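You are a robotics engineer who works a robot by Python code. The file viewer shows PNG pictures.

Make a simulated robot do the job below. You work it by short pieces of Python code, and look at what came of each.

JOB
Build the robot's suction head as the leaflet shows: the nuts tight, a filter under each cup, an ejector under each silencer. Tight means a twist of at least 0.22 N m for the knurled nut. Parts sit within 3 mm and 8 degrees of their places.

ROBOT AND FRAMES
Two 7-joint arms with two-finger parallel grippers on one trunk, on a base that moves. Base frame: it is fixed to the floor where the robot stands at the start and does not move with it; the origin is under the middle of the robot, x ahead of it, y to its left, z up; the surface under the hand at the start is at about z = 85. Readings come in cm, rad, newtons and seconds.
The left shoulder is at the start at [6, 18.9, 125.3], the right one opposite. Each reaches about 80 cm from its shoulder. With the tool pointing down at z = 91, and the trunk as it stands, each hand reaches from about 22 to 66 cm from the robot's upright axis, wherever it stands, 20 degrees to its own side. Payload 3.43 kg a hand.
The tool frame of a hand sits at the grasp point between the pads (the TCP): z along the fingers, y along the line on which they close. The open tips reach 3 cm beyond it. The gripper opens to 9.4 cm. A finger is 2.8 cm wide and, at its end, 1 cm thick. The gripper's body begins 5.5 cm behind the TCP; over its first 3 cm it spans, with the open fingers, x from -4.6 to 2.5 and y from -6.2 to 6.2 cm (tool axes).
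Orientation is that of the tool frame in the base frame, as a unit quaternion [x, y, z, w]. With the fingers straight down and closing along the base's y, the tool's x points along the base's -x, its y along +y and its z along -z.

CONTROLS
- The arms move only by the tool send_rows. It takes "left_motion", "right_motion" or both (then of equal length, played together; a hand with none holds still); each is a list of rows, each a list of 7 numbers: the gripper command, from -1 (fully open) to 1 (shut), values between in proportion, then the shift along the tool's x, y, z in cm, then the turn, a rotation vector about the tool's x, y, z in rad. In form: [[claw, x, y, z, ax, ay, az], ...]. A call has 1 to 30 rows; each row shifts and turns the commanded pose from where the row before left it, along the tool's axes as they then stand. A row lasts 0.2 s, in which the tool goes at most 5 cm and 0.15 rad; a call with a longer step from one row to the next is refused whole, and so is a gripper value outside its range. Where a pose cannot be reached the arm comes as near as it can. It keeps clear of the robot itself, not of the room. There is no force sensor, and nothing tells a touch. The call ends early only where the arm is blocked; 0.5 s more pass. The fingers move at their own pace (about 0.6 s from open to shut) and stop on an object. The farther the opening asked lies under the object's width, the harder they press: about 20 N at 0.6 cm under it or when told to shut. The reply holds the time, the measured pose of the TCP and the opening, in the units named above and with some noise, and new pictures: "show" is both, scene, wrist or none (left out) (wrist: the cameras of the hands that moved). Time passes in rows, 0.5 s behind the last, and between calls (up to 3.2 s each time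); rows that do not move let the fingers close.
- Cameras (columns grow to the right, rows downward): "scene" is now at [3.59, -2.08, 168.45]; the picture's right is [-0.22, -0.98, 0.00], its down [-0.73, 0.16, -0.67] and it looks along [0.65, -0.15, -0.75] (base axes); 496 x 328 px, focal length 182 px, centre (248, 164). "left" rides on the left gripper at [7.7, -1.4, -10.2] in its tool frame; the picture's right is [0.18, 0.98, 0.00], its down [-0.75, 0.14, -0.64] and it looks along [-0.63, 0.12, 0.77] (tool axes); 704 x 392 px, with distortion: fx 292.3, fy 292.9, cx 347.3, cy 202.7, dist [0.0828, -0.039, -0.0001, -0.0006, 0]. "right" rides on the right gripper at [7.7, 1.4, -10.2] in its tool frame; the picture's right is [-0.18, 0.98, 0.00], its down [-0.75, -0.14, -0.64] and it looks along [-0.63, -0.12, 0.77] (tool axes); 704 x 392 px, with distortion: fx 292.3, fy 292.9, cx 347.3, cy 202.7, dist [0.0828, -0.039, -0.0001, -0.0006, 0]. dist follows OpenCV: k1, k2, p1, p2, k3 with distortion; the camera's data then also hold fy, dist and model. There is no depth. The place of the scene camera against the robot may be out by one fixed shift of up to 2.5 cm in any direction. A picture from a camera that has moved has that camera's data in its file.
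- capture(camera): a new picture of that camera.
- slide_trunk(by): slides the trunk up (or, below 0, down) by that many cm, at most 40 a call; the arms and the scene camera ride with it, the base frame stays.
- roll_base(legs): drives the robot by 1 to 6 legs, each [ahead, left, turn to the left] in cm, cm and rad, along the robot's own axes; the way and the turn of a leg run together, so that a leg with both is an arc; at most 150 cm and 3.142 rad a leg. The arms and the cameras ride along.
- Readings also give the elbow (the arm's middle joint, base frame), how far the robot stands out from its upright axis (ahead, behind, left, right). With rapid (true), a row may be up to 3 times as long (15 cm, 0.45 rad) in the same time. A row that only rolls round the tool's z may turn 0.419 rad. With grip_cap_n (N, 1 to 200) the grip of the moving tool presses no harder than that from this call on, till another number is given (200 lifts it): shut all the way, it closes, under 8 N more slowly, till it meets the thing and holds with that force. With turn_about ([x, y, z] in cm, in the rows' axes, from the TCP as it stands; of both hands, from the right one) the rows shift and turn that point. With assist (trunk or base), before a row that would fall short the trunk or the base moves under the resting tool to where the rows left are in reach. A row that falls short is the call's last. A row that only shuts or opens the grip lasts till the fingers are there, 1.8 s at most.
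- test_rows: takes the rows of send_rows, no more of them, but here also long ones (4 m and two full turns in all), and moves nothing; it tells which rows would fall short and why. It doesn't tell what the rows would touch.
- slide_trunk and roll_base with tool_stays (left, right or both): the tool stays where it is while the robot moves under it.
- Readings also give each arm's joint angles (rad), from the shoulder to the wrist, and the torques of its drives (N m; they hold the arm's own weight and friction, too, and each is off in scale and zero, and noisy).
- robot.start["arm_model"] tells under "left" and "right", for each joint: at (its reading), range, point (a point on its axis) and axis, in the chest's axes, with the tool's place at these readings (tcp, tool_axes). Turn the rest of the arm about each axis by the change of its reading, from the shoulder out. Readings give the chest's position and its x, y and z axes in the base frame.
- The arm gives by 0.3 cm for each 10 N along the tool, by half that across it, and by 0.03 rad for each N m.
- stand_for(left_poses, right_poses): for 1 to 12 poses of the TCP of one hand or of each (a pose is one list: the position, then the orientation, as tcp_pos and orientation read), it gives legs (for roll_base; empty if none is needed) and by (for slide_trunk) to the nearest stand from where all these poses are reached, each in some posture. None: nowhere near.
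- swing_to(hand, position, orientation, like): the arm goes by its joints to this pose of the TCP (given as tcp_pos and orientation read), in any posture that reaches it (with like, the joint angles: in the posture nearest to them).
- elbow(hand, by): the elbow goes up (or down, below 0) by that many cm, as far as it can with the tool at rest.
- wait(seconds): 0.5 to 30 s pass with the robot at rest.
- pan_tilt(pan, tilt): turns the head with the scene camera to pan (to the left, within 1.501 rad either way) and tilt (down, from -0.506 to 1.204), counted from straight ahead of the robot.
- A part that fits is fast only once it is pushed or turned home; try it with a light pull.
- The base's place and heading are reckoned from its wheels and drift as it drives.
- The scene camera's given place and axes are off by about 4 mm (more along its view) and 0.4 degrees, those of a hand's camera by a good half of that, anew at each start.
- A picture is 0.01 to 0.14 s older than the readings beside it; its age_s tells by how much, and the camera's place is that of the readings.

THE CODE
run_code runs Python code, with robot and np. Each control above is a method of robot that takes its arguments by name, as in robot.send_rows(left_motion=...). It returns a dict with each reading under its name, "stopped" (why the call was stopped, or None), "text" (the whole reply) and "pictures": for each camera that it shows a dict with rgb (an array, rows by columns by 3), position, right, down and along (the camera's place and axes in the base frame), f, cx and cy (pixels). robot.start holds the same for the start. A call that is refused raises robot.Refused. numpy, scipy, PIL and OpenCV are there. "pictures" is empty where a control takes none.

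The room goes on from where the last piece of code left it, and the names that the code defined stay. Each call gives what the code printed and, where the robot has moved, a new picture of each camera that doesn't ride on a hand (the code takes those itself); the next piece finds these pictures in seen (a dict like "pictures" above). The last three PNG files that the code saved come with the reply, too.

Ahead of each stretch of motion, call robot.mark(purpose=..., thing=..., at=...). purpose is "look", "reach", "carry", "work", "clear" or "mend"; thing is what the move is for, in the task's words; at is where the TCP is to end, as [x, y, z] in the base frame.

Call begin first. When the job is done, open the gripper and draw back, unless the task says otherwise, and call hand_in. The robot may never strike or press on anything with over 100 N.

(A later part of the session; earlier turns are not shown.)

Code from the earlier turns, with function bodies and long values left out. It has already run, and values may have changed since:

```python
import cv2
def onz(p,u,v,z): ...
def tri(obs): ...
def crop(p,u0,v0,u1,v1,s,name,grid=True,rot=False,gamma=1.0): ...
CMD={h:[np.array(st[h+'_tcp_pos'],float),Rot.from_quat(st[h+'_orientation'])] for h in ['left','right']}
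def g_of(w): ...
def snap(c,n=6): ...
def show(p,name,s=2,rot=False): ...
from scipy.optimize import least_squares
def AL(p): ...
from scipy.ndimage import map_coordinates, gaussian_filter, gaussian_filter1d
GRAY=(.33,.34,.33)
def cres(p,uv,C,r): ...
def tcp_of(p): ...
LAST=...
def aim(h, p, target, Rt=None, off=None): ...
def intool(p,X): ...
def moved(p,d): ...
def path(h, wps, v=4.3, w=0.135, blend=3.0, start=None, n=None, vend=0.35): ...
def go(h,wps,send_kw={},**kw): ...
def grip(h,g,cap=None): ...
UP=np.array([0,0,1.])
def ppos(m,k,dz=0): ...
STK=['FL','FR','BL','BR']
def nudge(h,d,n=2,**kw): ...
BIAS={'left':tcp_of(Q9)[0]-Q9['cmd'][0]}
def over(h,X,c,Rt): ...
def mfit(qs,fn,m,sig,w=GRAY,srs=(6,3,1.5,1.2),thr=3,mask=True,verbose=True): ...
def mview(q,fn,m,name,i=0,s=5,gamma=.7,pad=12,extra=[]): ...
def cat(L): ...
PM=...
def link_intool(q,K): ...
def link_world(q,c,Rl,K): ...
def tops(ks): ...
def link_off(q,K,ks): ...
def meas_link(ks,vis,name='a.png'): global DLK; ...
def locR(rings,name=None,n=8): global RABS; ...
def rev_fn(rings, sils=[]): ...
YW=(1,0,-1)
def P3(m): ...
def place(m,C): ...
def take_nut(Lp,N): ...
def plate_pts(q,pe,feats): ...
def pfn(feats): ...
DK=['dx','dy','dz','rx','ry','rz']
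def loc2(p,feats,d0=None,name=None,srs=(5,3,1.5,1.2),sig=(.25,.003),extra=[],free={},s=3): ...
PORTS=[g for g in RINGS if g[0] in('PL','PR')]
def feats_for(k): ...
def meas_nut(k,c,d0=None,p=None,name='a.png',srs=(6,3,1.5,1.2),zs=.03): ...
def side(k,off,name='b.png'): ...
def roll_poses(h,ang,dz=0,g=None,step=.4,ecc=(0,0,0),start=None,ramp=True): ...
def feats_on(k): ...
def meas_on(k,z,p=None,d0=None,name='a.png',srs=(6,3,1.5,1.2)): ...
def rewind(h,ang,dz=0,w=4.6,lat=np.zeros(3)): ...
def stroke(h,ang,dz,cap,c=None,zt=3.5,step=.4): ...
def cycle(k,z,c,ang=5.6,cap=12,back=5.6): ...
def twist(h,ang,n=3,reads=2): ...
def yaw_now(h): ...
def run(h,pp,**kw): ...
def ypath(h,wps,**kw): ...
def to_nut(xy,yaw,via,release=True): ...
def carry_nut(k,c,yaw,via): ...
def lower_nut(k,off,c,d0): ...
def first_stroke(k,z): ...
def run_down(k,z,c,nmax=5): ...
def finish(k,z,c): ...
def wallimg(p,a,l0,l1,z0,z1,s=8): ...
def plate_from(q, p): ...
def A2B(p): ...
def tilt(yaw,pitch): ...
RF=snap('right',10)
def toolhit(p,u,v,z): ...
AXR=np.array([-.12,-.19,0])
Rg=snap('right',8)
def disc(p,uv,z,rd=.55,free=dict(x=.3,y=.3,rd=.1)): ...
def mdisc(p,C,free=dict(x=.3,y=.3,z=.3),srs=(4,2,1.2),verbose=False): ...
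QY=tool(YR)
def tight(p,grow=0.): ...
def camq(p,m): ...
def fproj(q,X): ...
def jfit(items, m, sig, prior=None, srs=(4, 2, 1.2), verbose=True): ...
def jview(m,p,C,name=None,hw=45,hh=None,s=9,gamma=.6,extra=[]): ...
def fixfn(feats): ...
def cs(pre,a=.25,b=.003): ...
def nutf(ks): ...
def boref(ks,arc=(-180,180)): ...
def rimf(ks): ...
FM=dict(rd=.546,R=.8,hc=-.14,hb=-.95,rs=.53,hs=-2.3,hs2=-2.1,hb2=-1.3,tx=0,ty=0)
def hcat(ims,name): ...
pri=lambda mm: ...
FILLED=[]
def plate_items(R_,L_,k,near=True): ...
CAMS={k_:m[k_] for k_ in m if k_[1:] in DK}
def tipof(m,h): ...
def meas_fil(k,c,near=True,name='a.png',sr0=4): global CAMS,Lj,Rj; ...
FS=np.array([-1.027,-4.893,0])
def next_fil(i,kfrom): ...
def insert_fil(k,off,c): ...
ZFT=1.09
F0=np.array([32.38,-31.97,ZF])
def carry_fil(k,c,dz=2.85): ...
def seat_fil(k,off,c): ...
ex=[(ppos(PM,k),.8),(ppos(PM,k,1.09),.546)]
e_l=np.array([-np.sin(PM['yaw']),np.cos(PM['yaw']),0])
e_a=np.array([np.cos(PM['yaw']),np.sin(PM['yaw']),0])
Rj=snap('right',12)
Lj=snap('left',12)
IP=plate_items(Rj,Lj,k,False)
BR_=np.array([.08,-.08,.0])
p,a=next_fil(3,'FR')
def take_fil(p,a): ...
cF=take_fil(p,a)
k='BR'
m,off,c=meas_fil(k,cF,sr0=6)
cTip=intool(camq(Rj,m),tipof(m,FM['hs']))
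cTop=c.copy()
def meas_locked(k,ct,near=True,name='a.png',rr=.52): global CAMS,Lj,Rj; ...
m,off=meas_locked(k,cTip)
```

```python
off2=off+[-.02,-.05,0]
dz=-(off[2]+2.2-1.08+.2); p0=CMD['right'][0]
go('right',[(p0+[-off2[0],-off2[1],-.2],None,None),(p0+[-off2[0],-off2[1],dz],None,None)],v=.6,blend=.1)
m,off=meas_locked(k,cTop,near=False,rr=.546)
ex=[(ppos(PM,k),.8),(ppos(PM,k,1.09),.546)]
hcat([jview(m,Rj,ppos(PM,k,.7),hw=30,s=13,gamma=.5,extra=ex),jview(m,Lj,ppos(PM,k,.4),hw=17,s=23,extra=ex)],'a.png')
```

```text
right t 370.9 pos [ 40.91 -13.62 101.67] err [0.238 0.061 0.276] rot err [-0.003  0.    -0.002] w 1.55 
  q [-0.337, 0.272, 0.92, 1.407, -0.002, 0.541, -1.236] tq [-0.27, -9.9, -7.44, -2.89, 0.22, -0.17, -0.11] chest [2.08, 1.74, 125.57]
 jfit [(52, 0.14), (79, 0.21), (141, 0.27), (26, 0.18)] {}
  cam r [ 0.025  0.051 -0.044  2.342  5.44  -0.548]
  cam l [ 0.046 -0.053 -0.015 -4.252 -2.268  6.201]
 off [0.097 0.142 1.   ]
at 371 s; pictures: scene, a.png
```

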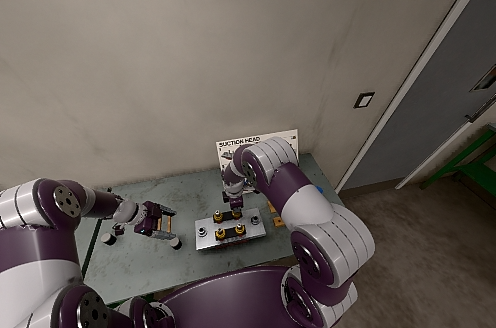

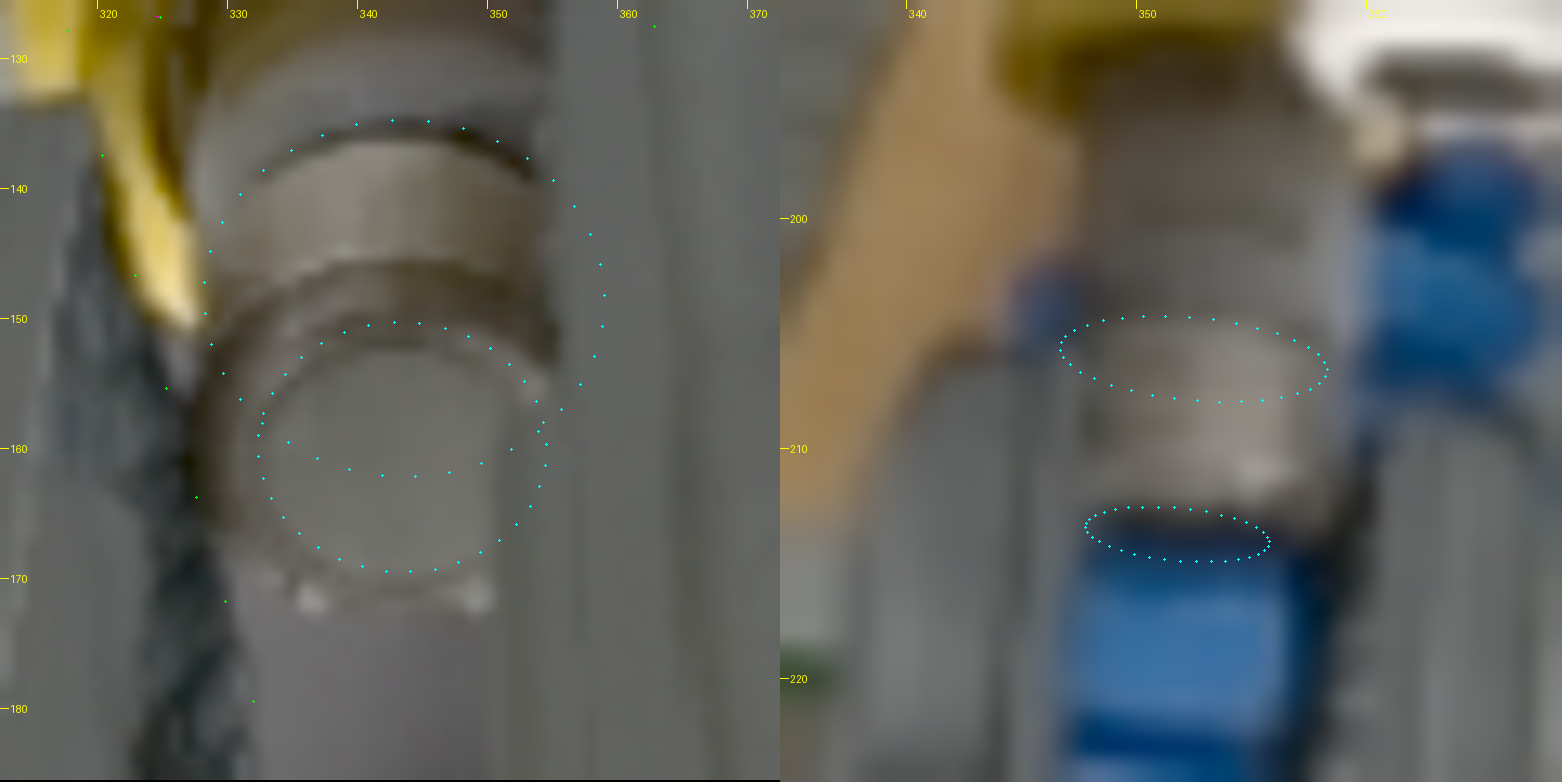

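```python
FILLED.append(k)
BW=(-.6,0,.6)
lip_fn=rev_fn([('R',None,-1,(75,285))])
C=onz(RF,169.5,126.5,92.5); print(C,AL(C))
C2=onz(Rg,84,201,92.5); print(C2)
print(tri([(RF,169.5,126.5),(Rg,84,201)]))
for nm,p_ in (('RF',RF),('Rg',Rg)):
    mm=mfit(p_,lip_fn,dict(x=40.5,y=-35.3,z=92.6,R=2.5),dict(x=.5,y=.5,R=.3),w=BW,srs=(14,6,3,1.2),mask=False); mview(p_,lip_fn,mm,'a.png' if nm=='RF' else 'b.png',s=6,pad=50)
mm=mfit([RF,Rg],lip_fn,mm,dict(x=.5,y=.5,z=.5,R=.3),w=BW,srs=(6,3,1.2),mask=False)
```

```text
[ 40.409 -36.173  92.5  ] [ 47.382 -26.388  92.5  ]
[ 39.983 -36.143  92.5  ]
(array([ 40.93 , -35.981,  91.807]), [0.060820157461486904, 0.060820157461472193])
 mfit {'x': 40.39, 'y': -35.913, 'R': 2.397} n 29 mad 0.02
 mfit {'x': 40.045, 'y': -35.882, 'R': 2.352} n 26 mad 0.05
 mfit {'x': 40.738, 'y': -35.703, 'z': 92.096, 'R': 2.502} n 38 mad 0.13
at 371 s; pictures: a.png, b.png
```

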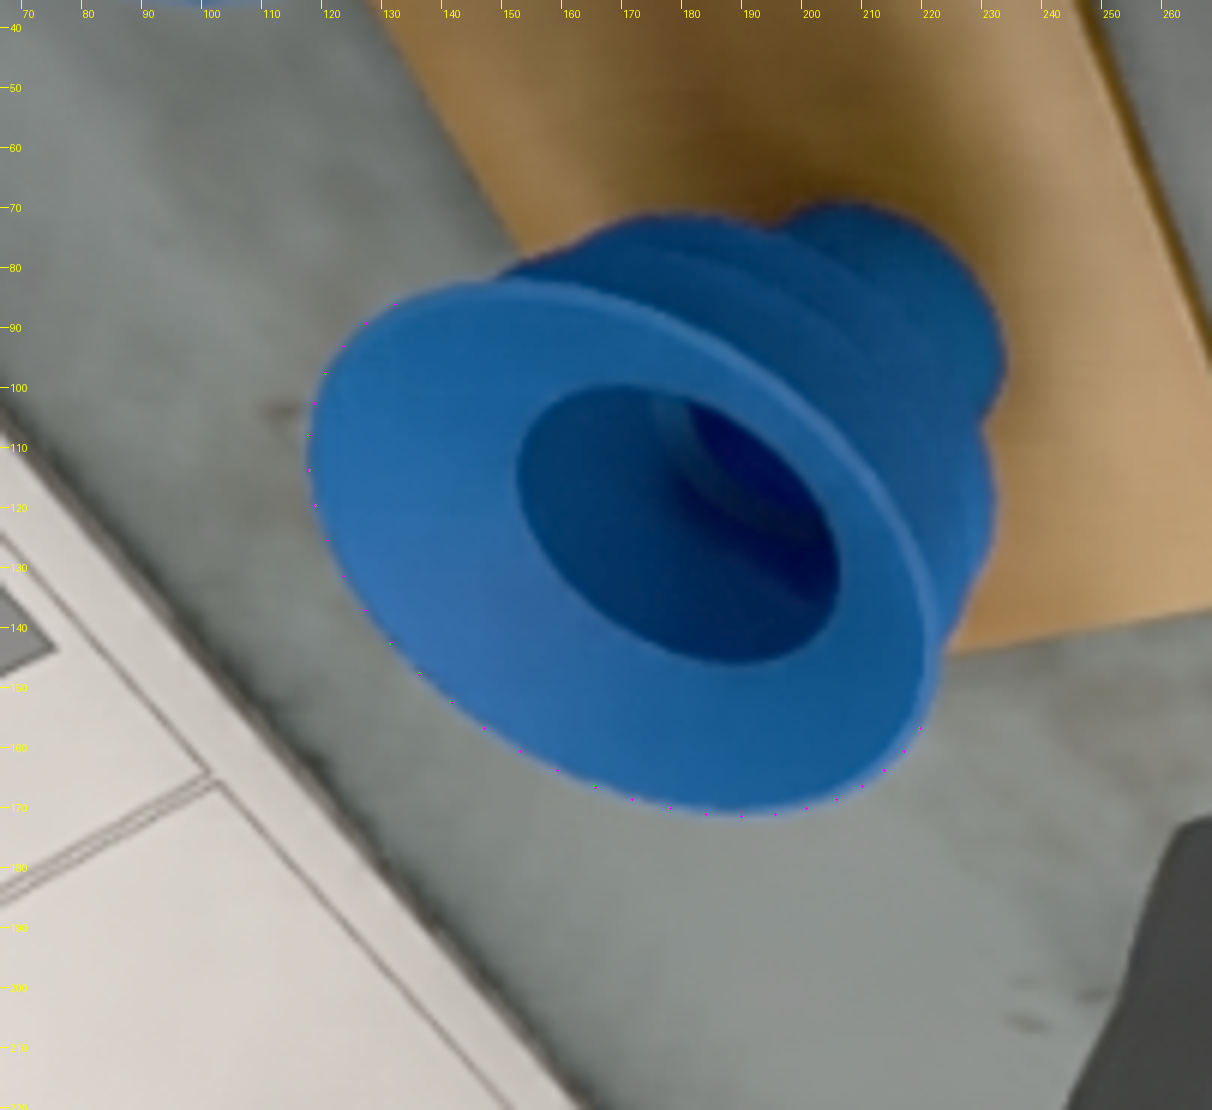

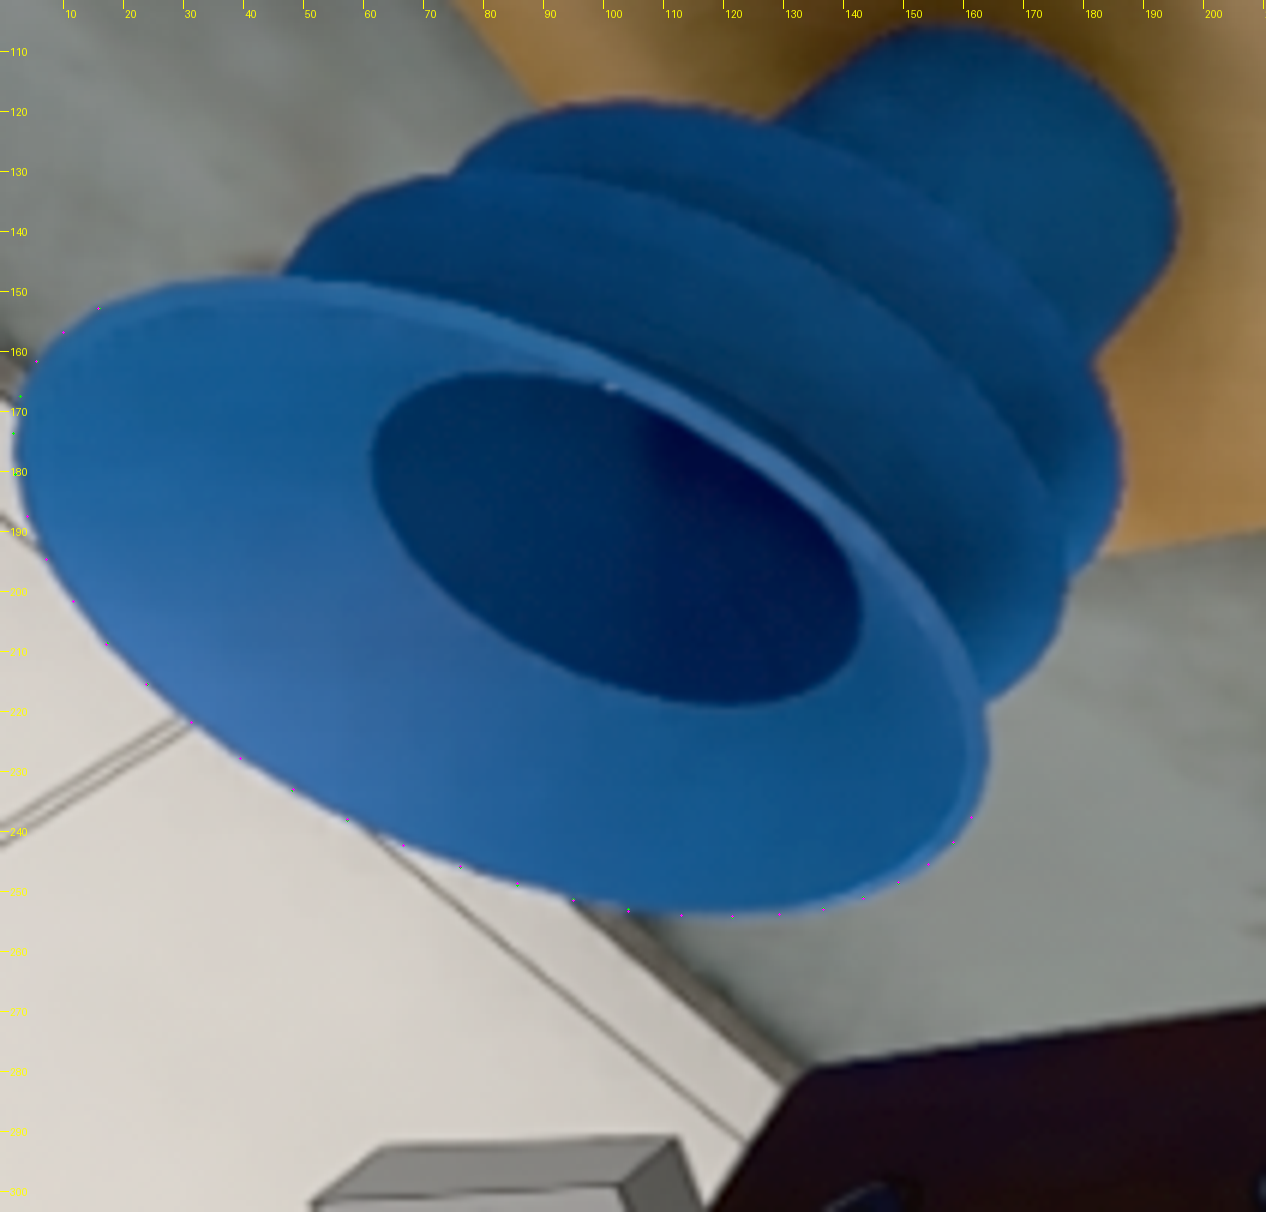

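```python
Rg2=moved(Rg,np.array([.1,-.12,-.03,0,0,0]))
mm=mfit([RF,Rg2],lip_fn,mm,dict(x=.5,y=.5,z=.5,R=.3),w=BW,srs=(3,1.2),mask=False)
def ringfit(p,uvs,m0,r0,h0):
    # manual points on one ring
    def f(x): return cres(p,np.array(uvs,float),P3(m0)+UP*x[1],x[0])
    s=least_squares(f,[r0,h0]); return s.x,s.fun
px=lambda L:[(x/6-.5,y/6+105-2.5) for x,y in L]
for nm,pts,r0,h0 in [('throat',[(61.3,179),(85,163.4),(143,204),(121,219),(80,206)],1.3,-.9),
  ('ridge1',[(47,146),(52,138),(62,132.5),(100,131.5),(140,147.5),(170,175),(177,200),(174,210),(166,217.5)],2.2,-1.7),
  ('ridge2',[(76,129),(85,121.5),(105,118),(127,121),(183,164),(186.5,180),(184,190),(179,196.5)],2.1,-3),
  ('neck',[(146,109),(157,105.8),(175,110.5),(190,123),(196,138),(194,146)],1.35,-6)]:
    print(nm,ringfit(Rg2,pts,mm,r0,h0))
print('RF')
for nm,pts,r0,h0 in [('throat',[(152.5,114),(170,99.7),(206.3,131),(189,146.3)],1.3,-.9),
  ('ridge2',[(162,76),(170,72),(179,70.8),(193,73),(230,107),(232.3,119),(230,131)],2.1,-3),
  ('neck',[(198,72),(207,69),(221,73.5),(231,85),(234,96),(232.5,102)],1.35,-6)]:
    print(nm,ringfit(RF,pts,mm,r0,h0))
```

```text
mfit {'x': 40.761, 'y': -35.823, 'z': 92.131, 'R': 2.471} n 53 mad 0.14
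throat (array([ 1.346, -0.897]), array([-0.361, -0.702,  0.684,  0.776, -0.294]))
ridge1 (array([ 2.306, -1.62 ]), array([-0.477, -1.118, -0.562, -0.29 , -0.446, -0.074,  1.424,  1.146,  1.156]))
ridge2 (array([ 2.186, -2.842]), array([-0.888, -1.078, -0.428, -0.779,  0.209,  1.114,  1.341,  1.131]))
neck (array([ 1.325, -6.234]), array([-0.624, -0.581, -0.269,  0.143,  0.616,  0.788]))
RF
throat (array([ 1.336, -0.887]), array([ 0.018, -0.007,  0.004, -0.022]))
ridge2 (array([ 2.188, -2.808]), array([ 0.02 , -0.16 , -0.157, -0.212,  0.14 ,  0.368,  0.067]))
neck (array([ 1.329, -6.237]), array([-0.254, -0.439, -0.304,  0.339,  0.311,  0.426]))
at 371 s; pictures: none, as the robot has not moved
```

```python
ZC=92.13; C0=np.array([40.72,-35.8,ZC]); CS=-e_l*6.8
CM=dict(R=2.475,rt=1.34,ht=-.89,R1=2.3,h1=-1.62,R2=2.19,h2=-2.82,rn=1.33,hn=-6.235,hn1=-6.0,hn2=-4.0,tx=0,ty=0)
cupT=rev_fn([('rt','ht',1,(-180,172))]); cupO=rev_fn([('R',None,-1,(100,260)),('rn','hn',-1,(-60,60))])
def mcup(p,C,sig=dict(x=.4,y=.4,z=.1),srs=(8,4,2,1.2),name='b.png',prior=None):
    M=tight(p); m=jfit([(p,cupT,(0,.7,.3),M),(p,cupO,BW,M)],place(CM,C),sig,srs=srs,prior=prior); print(' in tool',intool(p,P3(m)))
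    if name: jview(m,p,P3(m)-UP*1.5,name,hw=90,hh=85,s=5,extra=[(P3(m)+UP*CM['h1'],CM['R1']),(P3(m)+UP*CM['h2'],CM['R2'])])
    return m
p0=CMD['right'][0]; robot.mark(purpose='clear',thing='filter',at=(p0+UP*3.5).tolist())
grip('right',g_of(2.9))
hv=C0-QY.apply(AXR+[0,0,5.2])-BR_
robot.mark(purpose='reach',thing='cup',at=(hv-UP*3.2).tolist())
u=(hv-p0)*[1,1,0]; u/=np.linalg.norm(u)
pp=path('right',[(p0+UP*3.4,None,None),(p0+UP*3.4+u*5,None,g_of(4.5)),(hv+UP*2.5,None,g_of(6.3)),(hv,None,None)],blend=[1.6,4,2]); print(len(pp)); run('right',pp)
RC=snap('right',8); show(RC,'a.png'); mc=mcup(RC,C0)
```

```text
right t 371.6 pos [ 40.7  -13.65 101.45] err [0.028 0.031 0.056] rot err [-0.003  0.    -0.002] w 2.97 
  q [-0.339, 0.276, 0.922, 1.407, -0.003, 0.538, -1.234] tq [0.12, -11.89, -8.47, -3.21, 0.01, -0.07, -0.04] chest [2.13, 1.75, 125.56]
9
right t 374.3 pos [ 40.86 -36.02  97.61] err [ 0.431 -0.222  0.28 ] rot err [ 0.003 -0.    -0.002] w 6.62 
  q [0.232, 0.497, 0.862, 1.23, 0.003, 0.55, -1.81] tq [-0.17, -12.85, -9.0, -3.64, -0.07, 0.02, 0.06] chest [2.03, 1.62, 125.47]
 jfit [(47, 0.1), (35, 0.11)] {'x': '40.903±0.008', 'y': '-35.795±0.014', 'z': '92.059±0.030'}
 in tool [-0.402  0.202  5.432]
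at 374 s; pictures: scene, a.png, b.png
```

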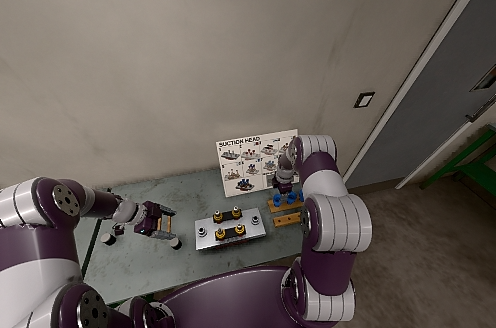

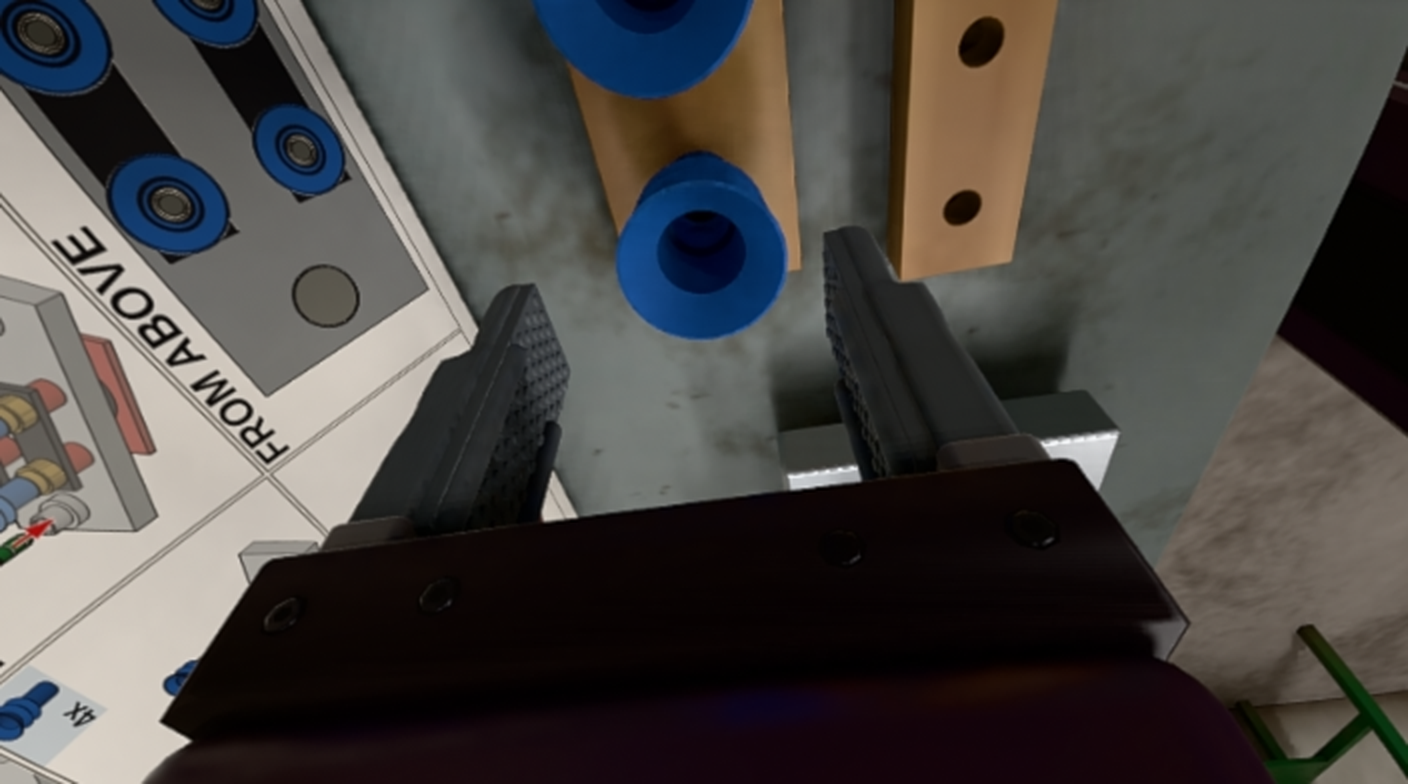

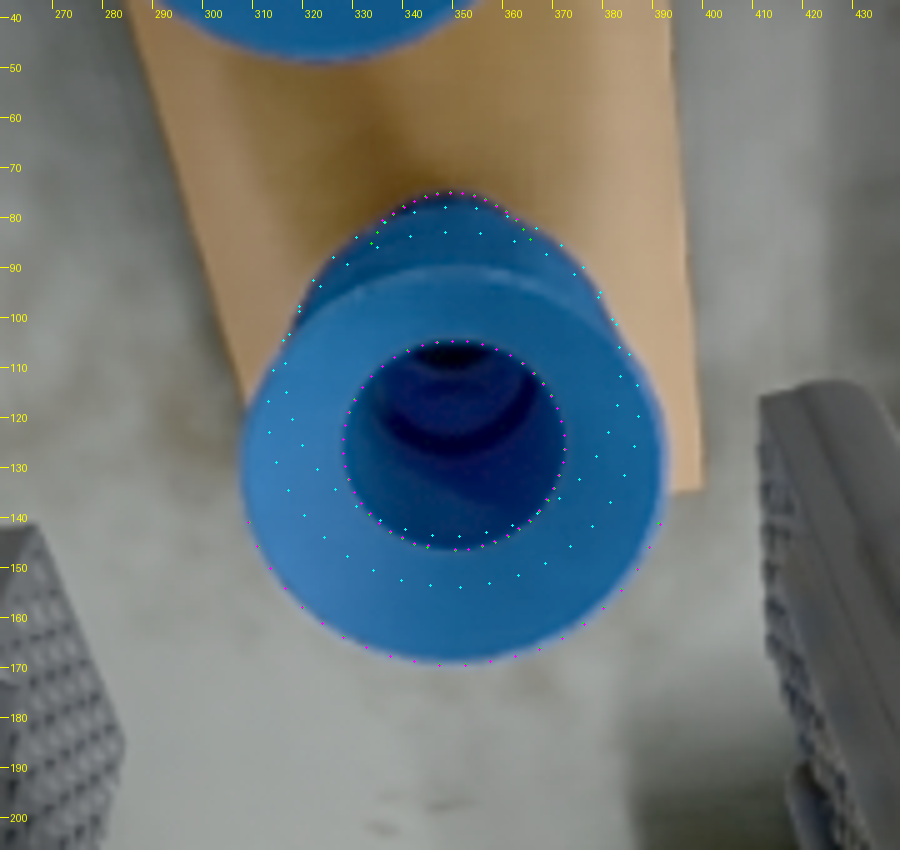

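```python
RC=snap('right',8); mc=mcup(RC,P3(mc),name=None); print(toolhit(RC,267,141.5,3.0),toolhit(RC,411.3,116,3.0))
def take_cup(p,mc):
    tg=aim('right',p,P3(mc),off=AXR+[0,.02,2.0]); go('right',[(tg,None,None)],v=1.9)
    Rh=snap('right',6); b=mcup(Rh,P3(mc),name=None,srs=(6,3,1.2)); c=intool(Rh,P3(b))
    assert 1.6<c[2]<2.3 and abs(c[1]+.165)<.3 and abs(c[0]-AXR[0])<.35
    grip('right',1.0,cap=10); assert 4.6<LAST['right_grip_width']<5.1
    Ri=snap('right',8); t,Q=tcp_of(Ri); b=mcup(Ri,t+Q.apply([c[0],-.165,c[2]]),dict(x=.2,y=.2,z=.1,tx=.03,ty=.03),srs=(3,1.5,1.2),name='c.png'); return intool(Ri,P3(b))
cC=take_cup(RC,mc)
```

```text
jfit [(47, 0.1), (35, 0.11)] {'x': '40.904±0.008', 'y': '-35.792±0.014', 'z': '92.053±0.030'}
 in tool [-0.406  0.201  5.439]
[ 1.156 -3.769  3.   ] [1.155 3.375 3.   ]
right t 375.7 pos [ 40.05 -35.56  93.97] err [-0.081 -0.106  0.081] rot err [ 0.003  0.003 -0.002] w 6.32 
  q [0.23, 0.576, 0.89, 1.201, 0.002, 0.475, -1.808] tq [-0.5, -13.06, -8.7, -3.39, -0.02, 0.02, 0.05] chest [2.02, 1.62, 125.47]
 jfit [(47, 0.1), (36, 0.2)] {'x': '40.806±0.008', 'y': '-35.713±0.012', 'z': '92.094±0.022'}
 in tool [-0.181 -0.499  1.865]
Traceback (most recent call last):
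  File "code136", line 9, in <module>
    cC=take_cup(RC,mc)
  File "code136", line 6, in take_cup
    assert 1.6<c[2]<2.3 and abs(c[1]+.165)<.3 and abs(c[0]-AXR[0])<.35
           ^^^^^^^^^^^^^^^^^^^^^^^^^^^^^^^^^^^^^^^^^^^^^^^^^^^^^^^^^^^
AssertionError
at 376 s; pictures: scene
```

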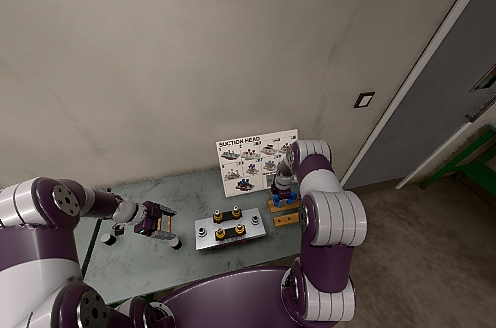

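```python
def close_cup(C):
    for i in range(3):
        Rh=snap('right',6); b=mcup(Rh,C,name=None,srs=(6,3,1.2)); c=intool(Rh,P3(b)); C=P3(b)
        if 1.65<c[2]<2.25 and abs(c[1]+.165)<.22 and abs(c[0]-AXR[0])<.3: break
        assert i<2; nudge('right',aim('right',Rh,C,off=AXR+[0,.02,1.95])-CMD['right'][0],n=1)
    grip('right',1.0,cap=10); assert 4.6<LAST['right_grip_width']<5.1
    Ri=snap('right',8); t,Q=tcp_of(Ri); b=mcup(Ri,t+Q.apply([c[0],-.165,c[2]]),dict(x=.2,y=.2,z=.1,tx=.03,ty=.03),srs=(3,1.5,1.2),name='c.png'); return intool(Ri,P3(b))
cC=close_cup(P3(mc))
```

```text
jfit [(47, 0.1), (36, 0.19)] {'x': '40.805±0.008', 'y': '-35.714±0.012', 'z': '92.097±0.022'}
 in tool [-0.18  -0.499  1.862]
right t 376.3 pos [ 40.55 -35.54  94.06] err [ 0.085 -0.076  0.082] rot err [0.003 0.003 0.001] w 6.32 
  q [0.227, 0.586, 0.881, 1.19, 0.002, 0.485, -1.803] tq [-0.07, -13.88, -8.38, -3.17, 0.0, -0.13, 0.02] chest [2.03, 1.63, 125.47]
 jfit [(47, 0.1), (39, 0.2)] {'x': '40.886±0.007', 'y': '-35.784±0.012', 'z': '92.007±0.021'}
 in tool [-0.036 -0.142  1.842]
right t 377.8 pos [ 40.59 -35.54  94.11] err [ 0.125 -0.076  0.132] rot err [0.002 0.001 0.001] w 4.72 
  q [0.225, 0.585, 0.881, 1.19, 0.0, 0.483, -1.799] tq [0.06, -13.89, -8.47, -3.1, 0.04, -0.06, -0.07] chest [2.03, 1.63, 125.47]
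 jfit [(47, 0.11), (33, 0.1)] {'x': '40.858±0.009', 'y': '-35.847±0.015', 'z': '92.177±0.024', 'tx': '0.000±0.002', 'ty': '0.005±0.003'}
 in tool [-0.015 -0.167  1.845]
at 378 s; pictures: scene, c.png
```

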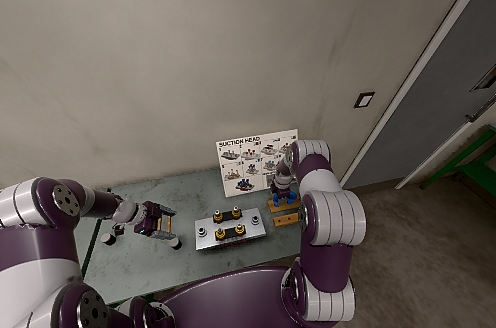

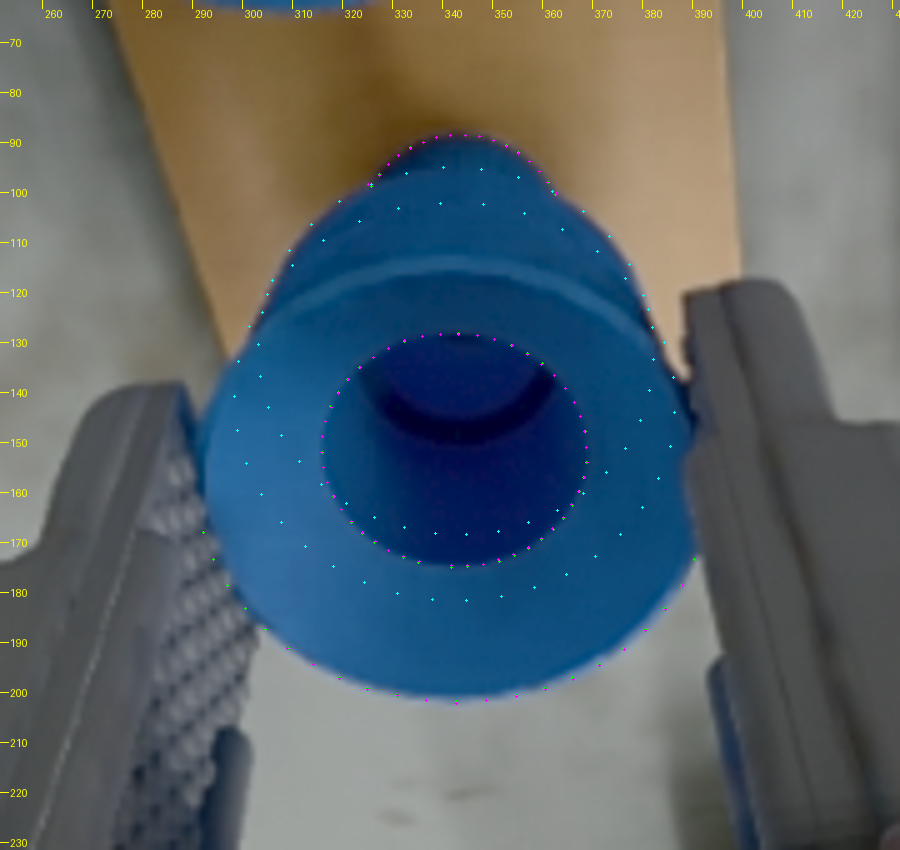

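```python
BIAS['right']=np.array([.22,-.05,-.25])
def carry_cup(k,c,clear=1.6,high=0):
    hv=over('right',ppos(PM,k,ZFT+clear-CM['hn']),c,QY); p0=CMD['right'][0]
    robot.mark(purpose='carry',thing='cup',at=(hv-UP*(ZFT+clear+1.7)).tolist())
    u=(p0-hv)*[1,1,0]; u/=np.linalg.norm(u)
    if high: wps=[(p0+UP*6.5,None,None),(hv+u*14+UP*high,QY,None),(hv+UP*high,QY,None),(hv,None,None)]; bl=[2.5,3,2.6]
    else: wps=[(p0+UP*6.5,None,None),(hv+u*5+UP*1.6,QY,None),(hv+UP*1.5,QY,None),(hv,None,None)]; bl=[2.5,2.5,1.5]
    pp=path('right',wps,blend=bl); print(len(pp),[ tuple(round(float(x),1) for x in AL(a[0])) for a in pp]); run('right',pp)
k='BR'; carry_cup(k,cC)
Rj=snap('right',8); show(Rj,'a.png'); Lj=snap('left',10); crop(Lj,310,170,400,260,10,'b.png',gamma=.7)
```

```text
10 [(47.3, -25.7, 95.5), (47.3, -25.7, 98.5), (46.9, -23.8, 101.7), (46.1, -20.5, 103.7), (45.4, -17.3, 105.7), (44.7, -14.0, 107.8), (44.0, -10.8, 109.8), (43.2, -7.3, 110.7), (42.7, -4.8, 110.4), (42.6, -4.4, 109.1)]
right t 380.4 pos [ 40.75 -13.68 108.95] err [ 0.173  0.033 -0.172] rot err [0.002 0.001 0.001] w 4.72 
  q [-0.332, 0.122, 0.815, 1.485, -0.002, 0.719, -1.243] tq [-0.12, -10.9, -9.04, -3.96, -0.02, -0.03, 0.0] chest [1.98, 1.67, 125.21]
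at 380 s; pictures: scene, a.png, b.png
```

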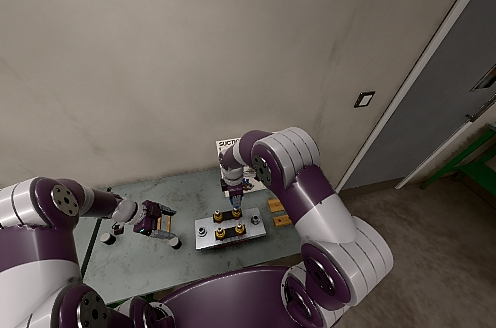

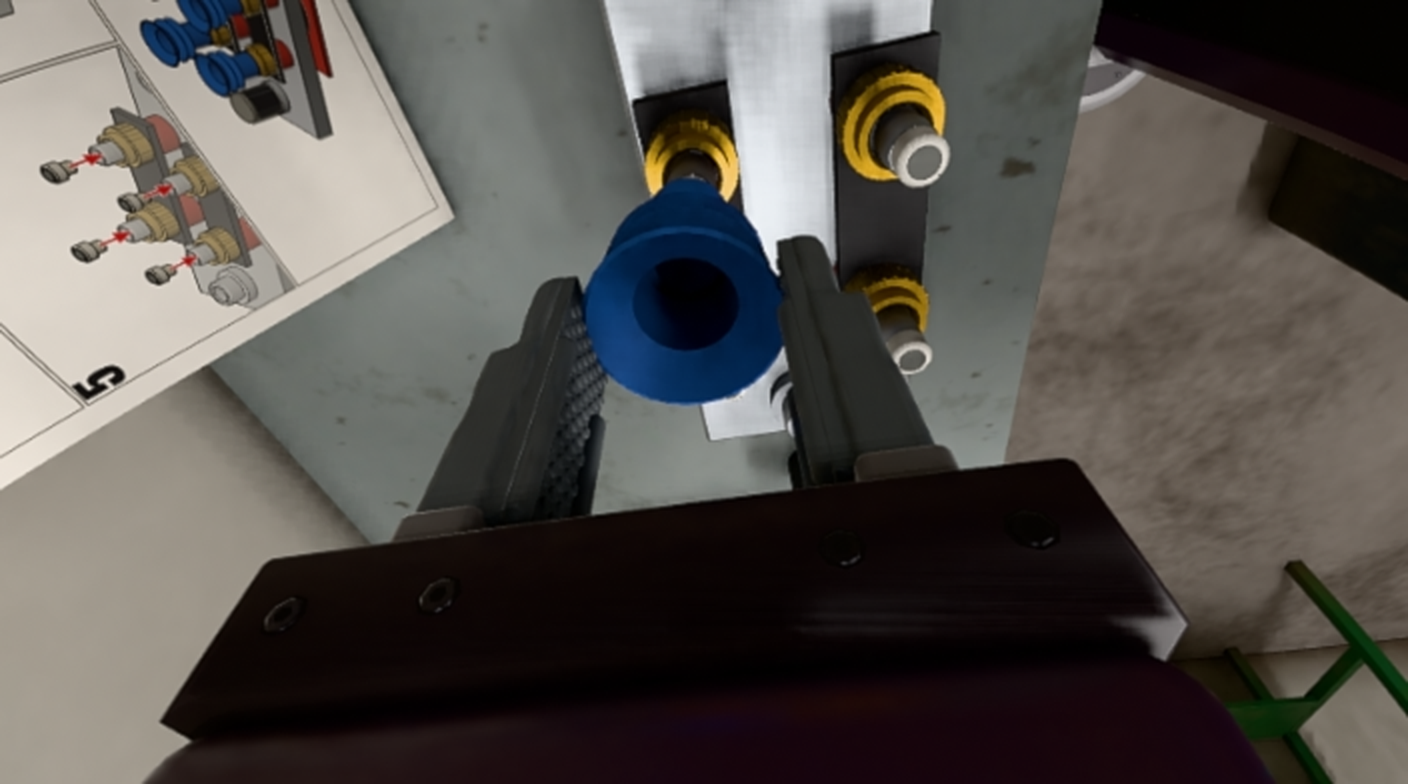

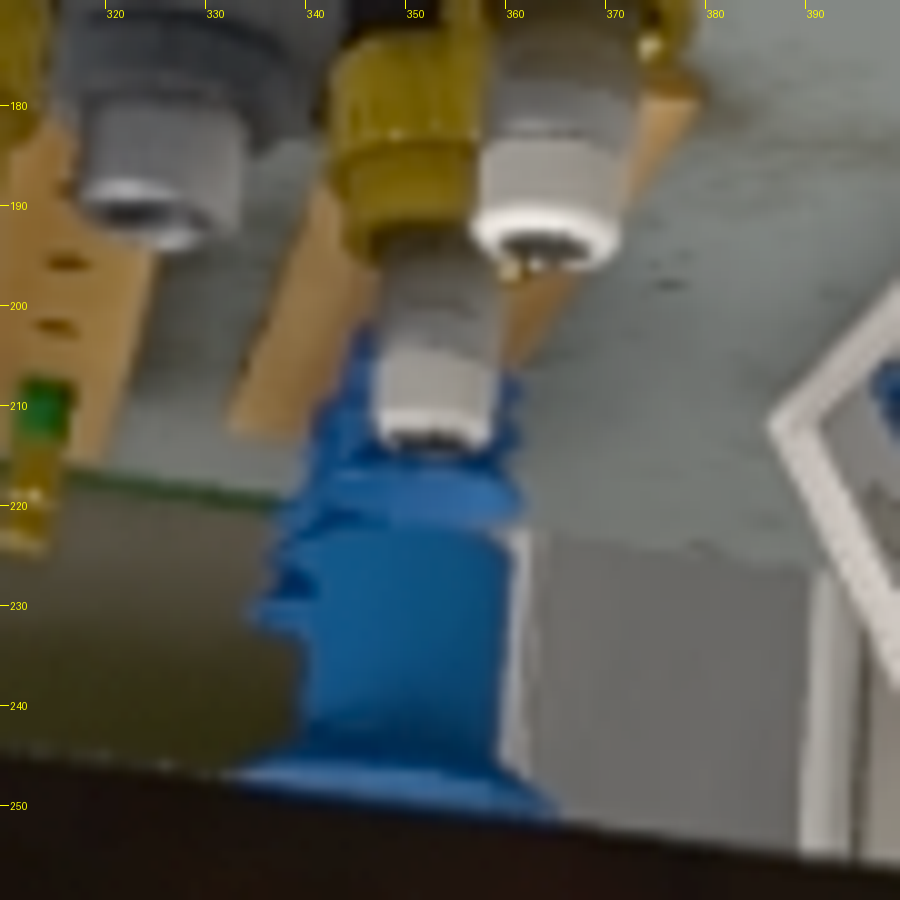

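```python
CUPPED=[]
def notblue(p,n=5):
    a=gaussian_filter(p['rgb'].astype(np.float32),(.6,.6,0)); b=(a[...,2]-a[...,0])>.45*a[...,2]+6
    return cv2.erode((~b).astype(np.uint8),np.ones((n,n),np.uint8))
ZCS=4.55
def plate_items2(R_,L_,k):
    MR=tight(R_); ML=tight(L_); NR=MR&notblue(R_); NL=ML&notblue(L_); oth=[s_ for s_ in STK if s_!=k and s_ not in CUPPED]
    it=[(R_,fixfn([(s_,ZFT,.546,1,(-180,180),0) for s_ in oth]+PORTS+['edges']),GRAY,NR,.6),(R_,fixfn(nutf(STK)),YW,NR),
        (L_,fixfn([(s_,ZFT,.546,1,(-180,180),0) for s_ in oth if s_[1]=='L']+[f_ for f_ in PORTS if f_[0]=='PL']+[f_ for f_ in PORTS if f_[0]=='PR' and f_[2]=='pf']+['edges']),GRAY,NL,.7),(L_,fixfn([f_ for f_ in nutf(STK) if f_[2]>1.5 and f_[0] in ('FL','BL','BR')]),YW,NL)]
    return it
cupL=rev_fn([],[('rn','hn1','hn2',-1)]); cupLb=rev_fn([('rn','hn',0,(-60,60))]); cupN=rev_fn([('R',None,-1,(-50,50))])
def meas_cup(k,c,name='a.png',sr0=5,tilt=(0,0),bottom=True):
    global CAMS,Rj,Lj
    Rj=snap('right',8); Lj=snap('left',8); IP=plate_items2(Rj,Lj,k); M=tight(Rj); ML=tight(Lj)
    m=jfit(IP,CAMS,{**cs('r',.2),**cs('l',.2)},srs=(sr0,2),verbose=False); t,Q=tcp_of(camq(Rj,m)); m=place({**m,**CM},t+Q.apply(c)); m.update(tx=tilt[0],ty=tilt[1])
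    pri=lambda mm:(intool(camq(Rj,mm),P3(mm))-c)/[.15,.06,.3]
    m=jfit(IP+[(Rj,cupT,(0,.7,.3),M),(Rj,cupO,BW,M),(Rj,cupN,(0,.7,.3),M),(Lj,cupL,BW,ML)]+([(Lj,cupLb,GRAY,ML)] if bottom else []),m,{**cs('r',.2),**cs('l',.2),'x':.3,'y':.3,'z':.3,'tx':.05,'ty':.05},prior=pri,srs=(4,2,1.2))
    CAMS={k_:m[k_] for k_ in m if k_[1:] in DK}; off=tipof(m,CM['hn'])-ppos(PM,k); c2=intool(camq(Rj,m),P3(m)); print(' neck off',off,'lip',P3(m)-ppos(PM,k),'in tool',c2)
    ex=[(ppos(PM,k,ZFT),.546)]
    hcat([jview(m,Rj,P3(m)-UP*4.5,hw=80,s=5,extra=ex),jview(m,Lj,tipof(m,-5.5),hw=33,s=12,extra=ex)],name); return m,off,c2
m,off,c=meas_cup(k,cC); jview(m,Rj,ppos(PM,'FR',0),'b.png',hw=150,hh=110,s=4); jview(m,Lj,ppos(PM,'PL',2),'c.png',hw=110,s=4)
```

```text
jfit [(71, 0.3), (57, 0.19), (221, 0.27), (32, 0.11), (47, 0.1), (33, 0.19), (12, 0.1), (14, 0.05), (16, 0.12)] {'x': '41.040±0.025', 'y': '-14.027±0.023', 'z': '106.859±0.022', 'tx': '0.003±0.003', 'ty': '0.007±0.004'}
  cam r [-0.12   0.029 -0.118  2.23   2.354 -2.037]
  cam l [ 0.142  0.001  0.084 -2.489  0.88   4.628]
 neck off [ 0.03  -0.226  2.523] lip [ 0.075 -0.244  8.758] in tool [-0.019 -0.171  1.853]
at 380 s; pictures: a.png, b.png, c.png
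```

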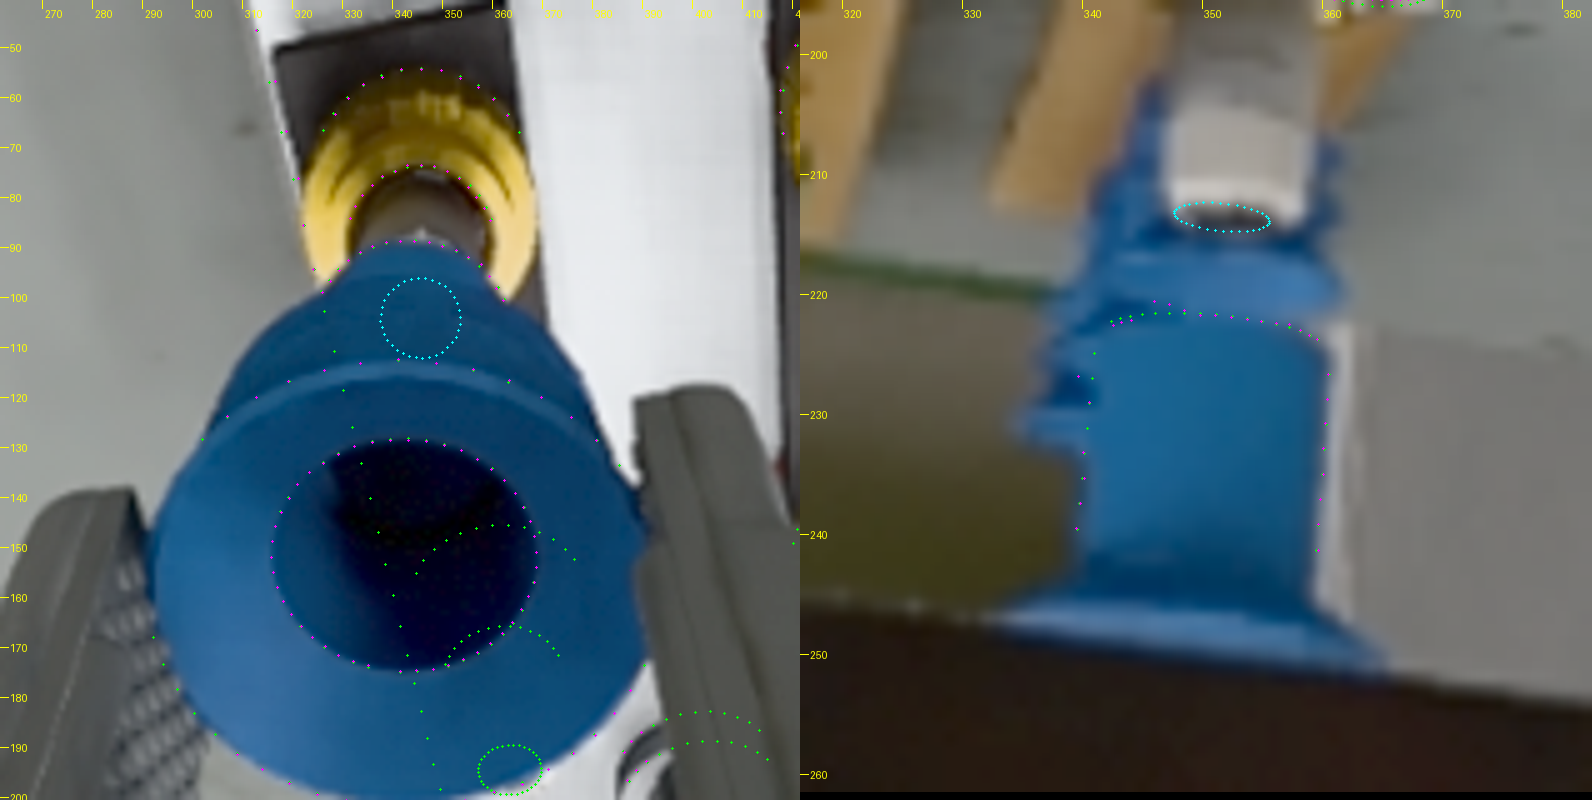

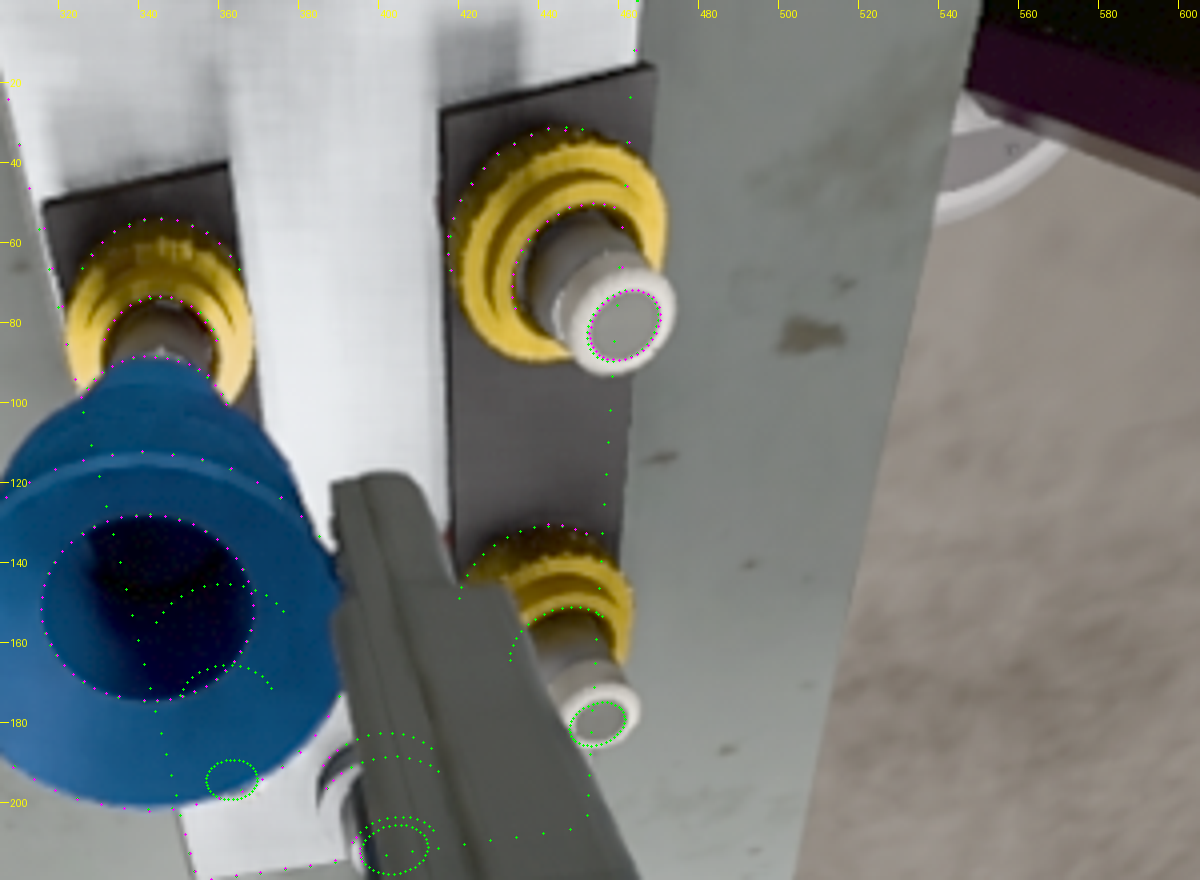

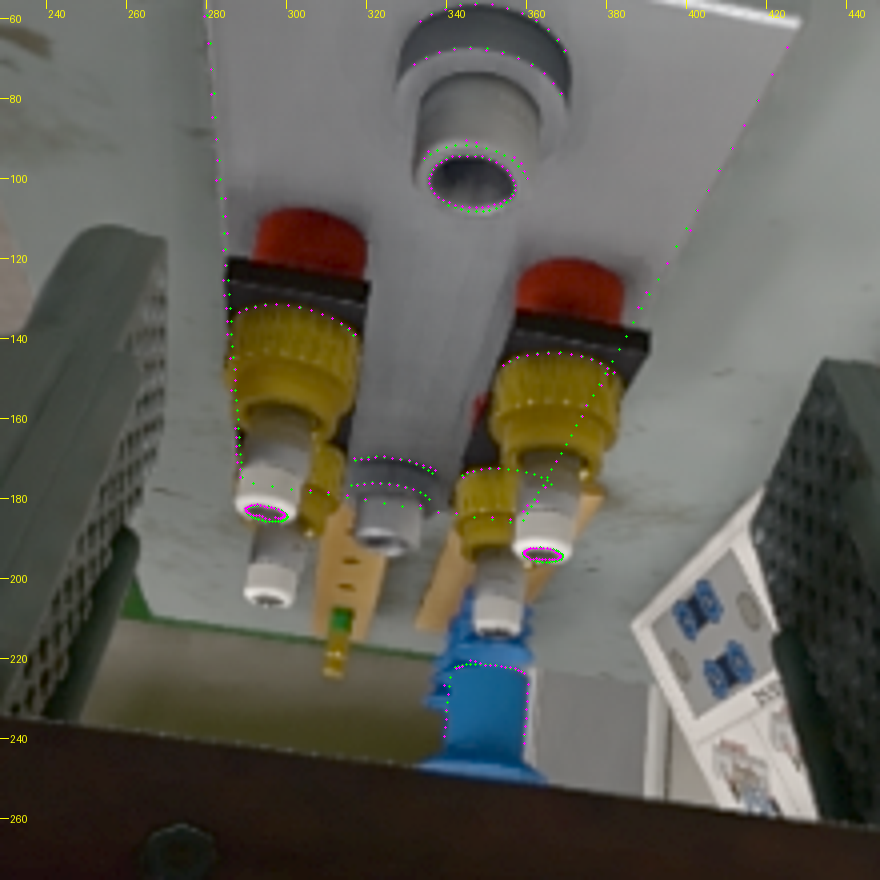

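```python
nudge('right',[-off[0],-off[1],ZFT+.4-off[2]])
m,off,c=meas_cup(k,c,bottom=False)
```

```text
right t 381.1 pos [ 40.66 -13.53 108.06] err [ 0.112 -0.044 -0.028] rot err [0.002 0.001 0.001] w 4.72 
  q [-0.34, 0.136, 0.827, 1.485, -0.002, 0.693, -1.234] tq [0.02, -11.06, -8.78, -3.84, 0.02, -0.04, -0.05] chest [1.99, 1.68, 125.21]
 jfit [(93, 0.38), (58, 0.13), (212, 0.31), (32, 0.1), (47, 0.12), (33, 0.18), (12, 0.09), (10, 0.05)] {'x': '40.940±0.023', 'y': '-13.750±0.023', 'z': '105.916±0.042', 'tx': '0.002±0.003', 'ty': '0.007±0.003'}
  cam r [-0.06   0.033 -0.223  1.488  1.815 -3.124]
  cam l [ 0.168  0.008  0.085 -2.619  1.295  3.661]
 neck off [-0.07   0.043  1.58 ] lip [-0.024  0.032  7.815] in tool [-0.019 -0.169  1.852]
at 381 s; pictures: scene, a.png
```

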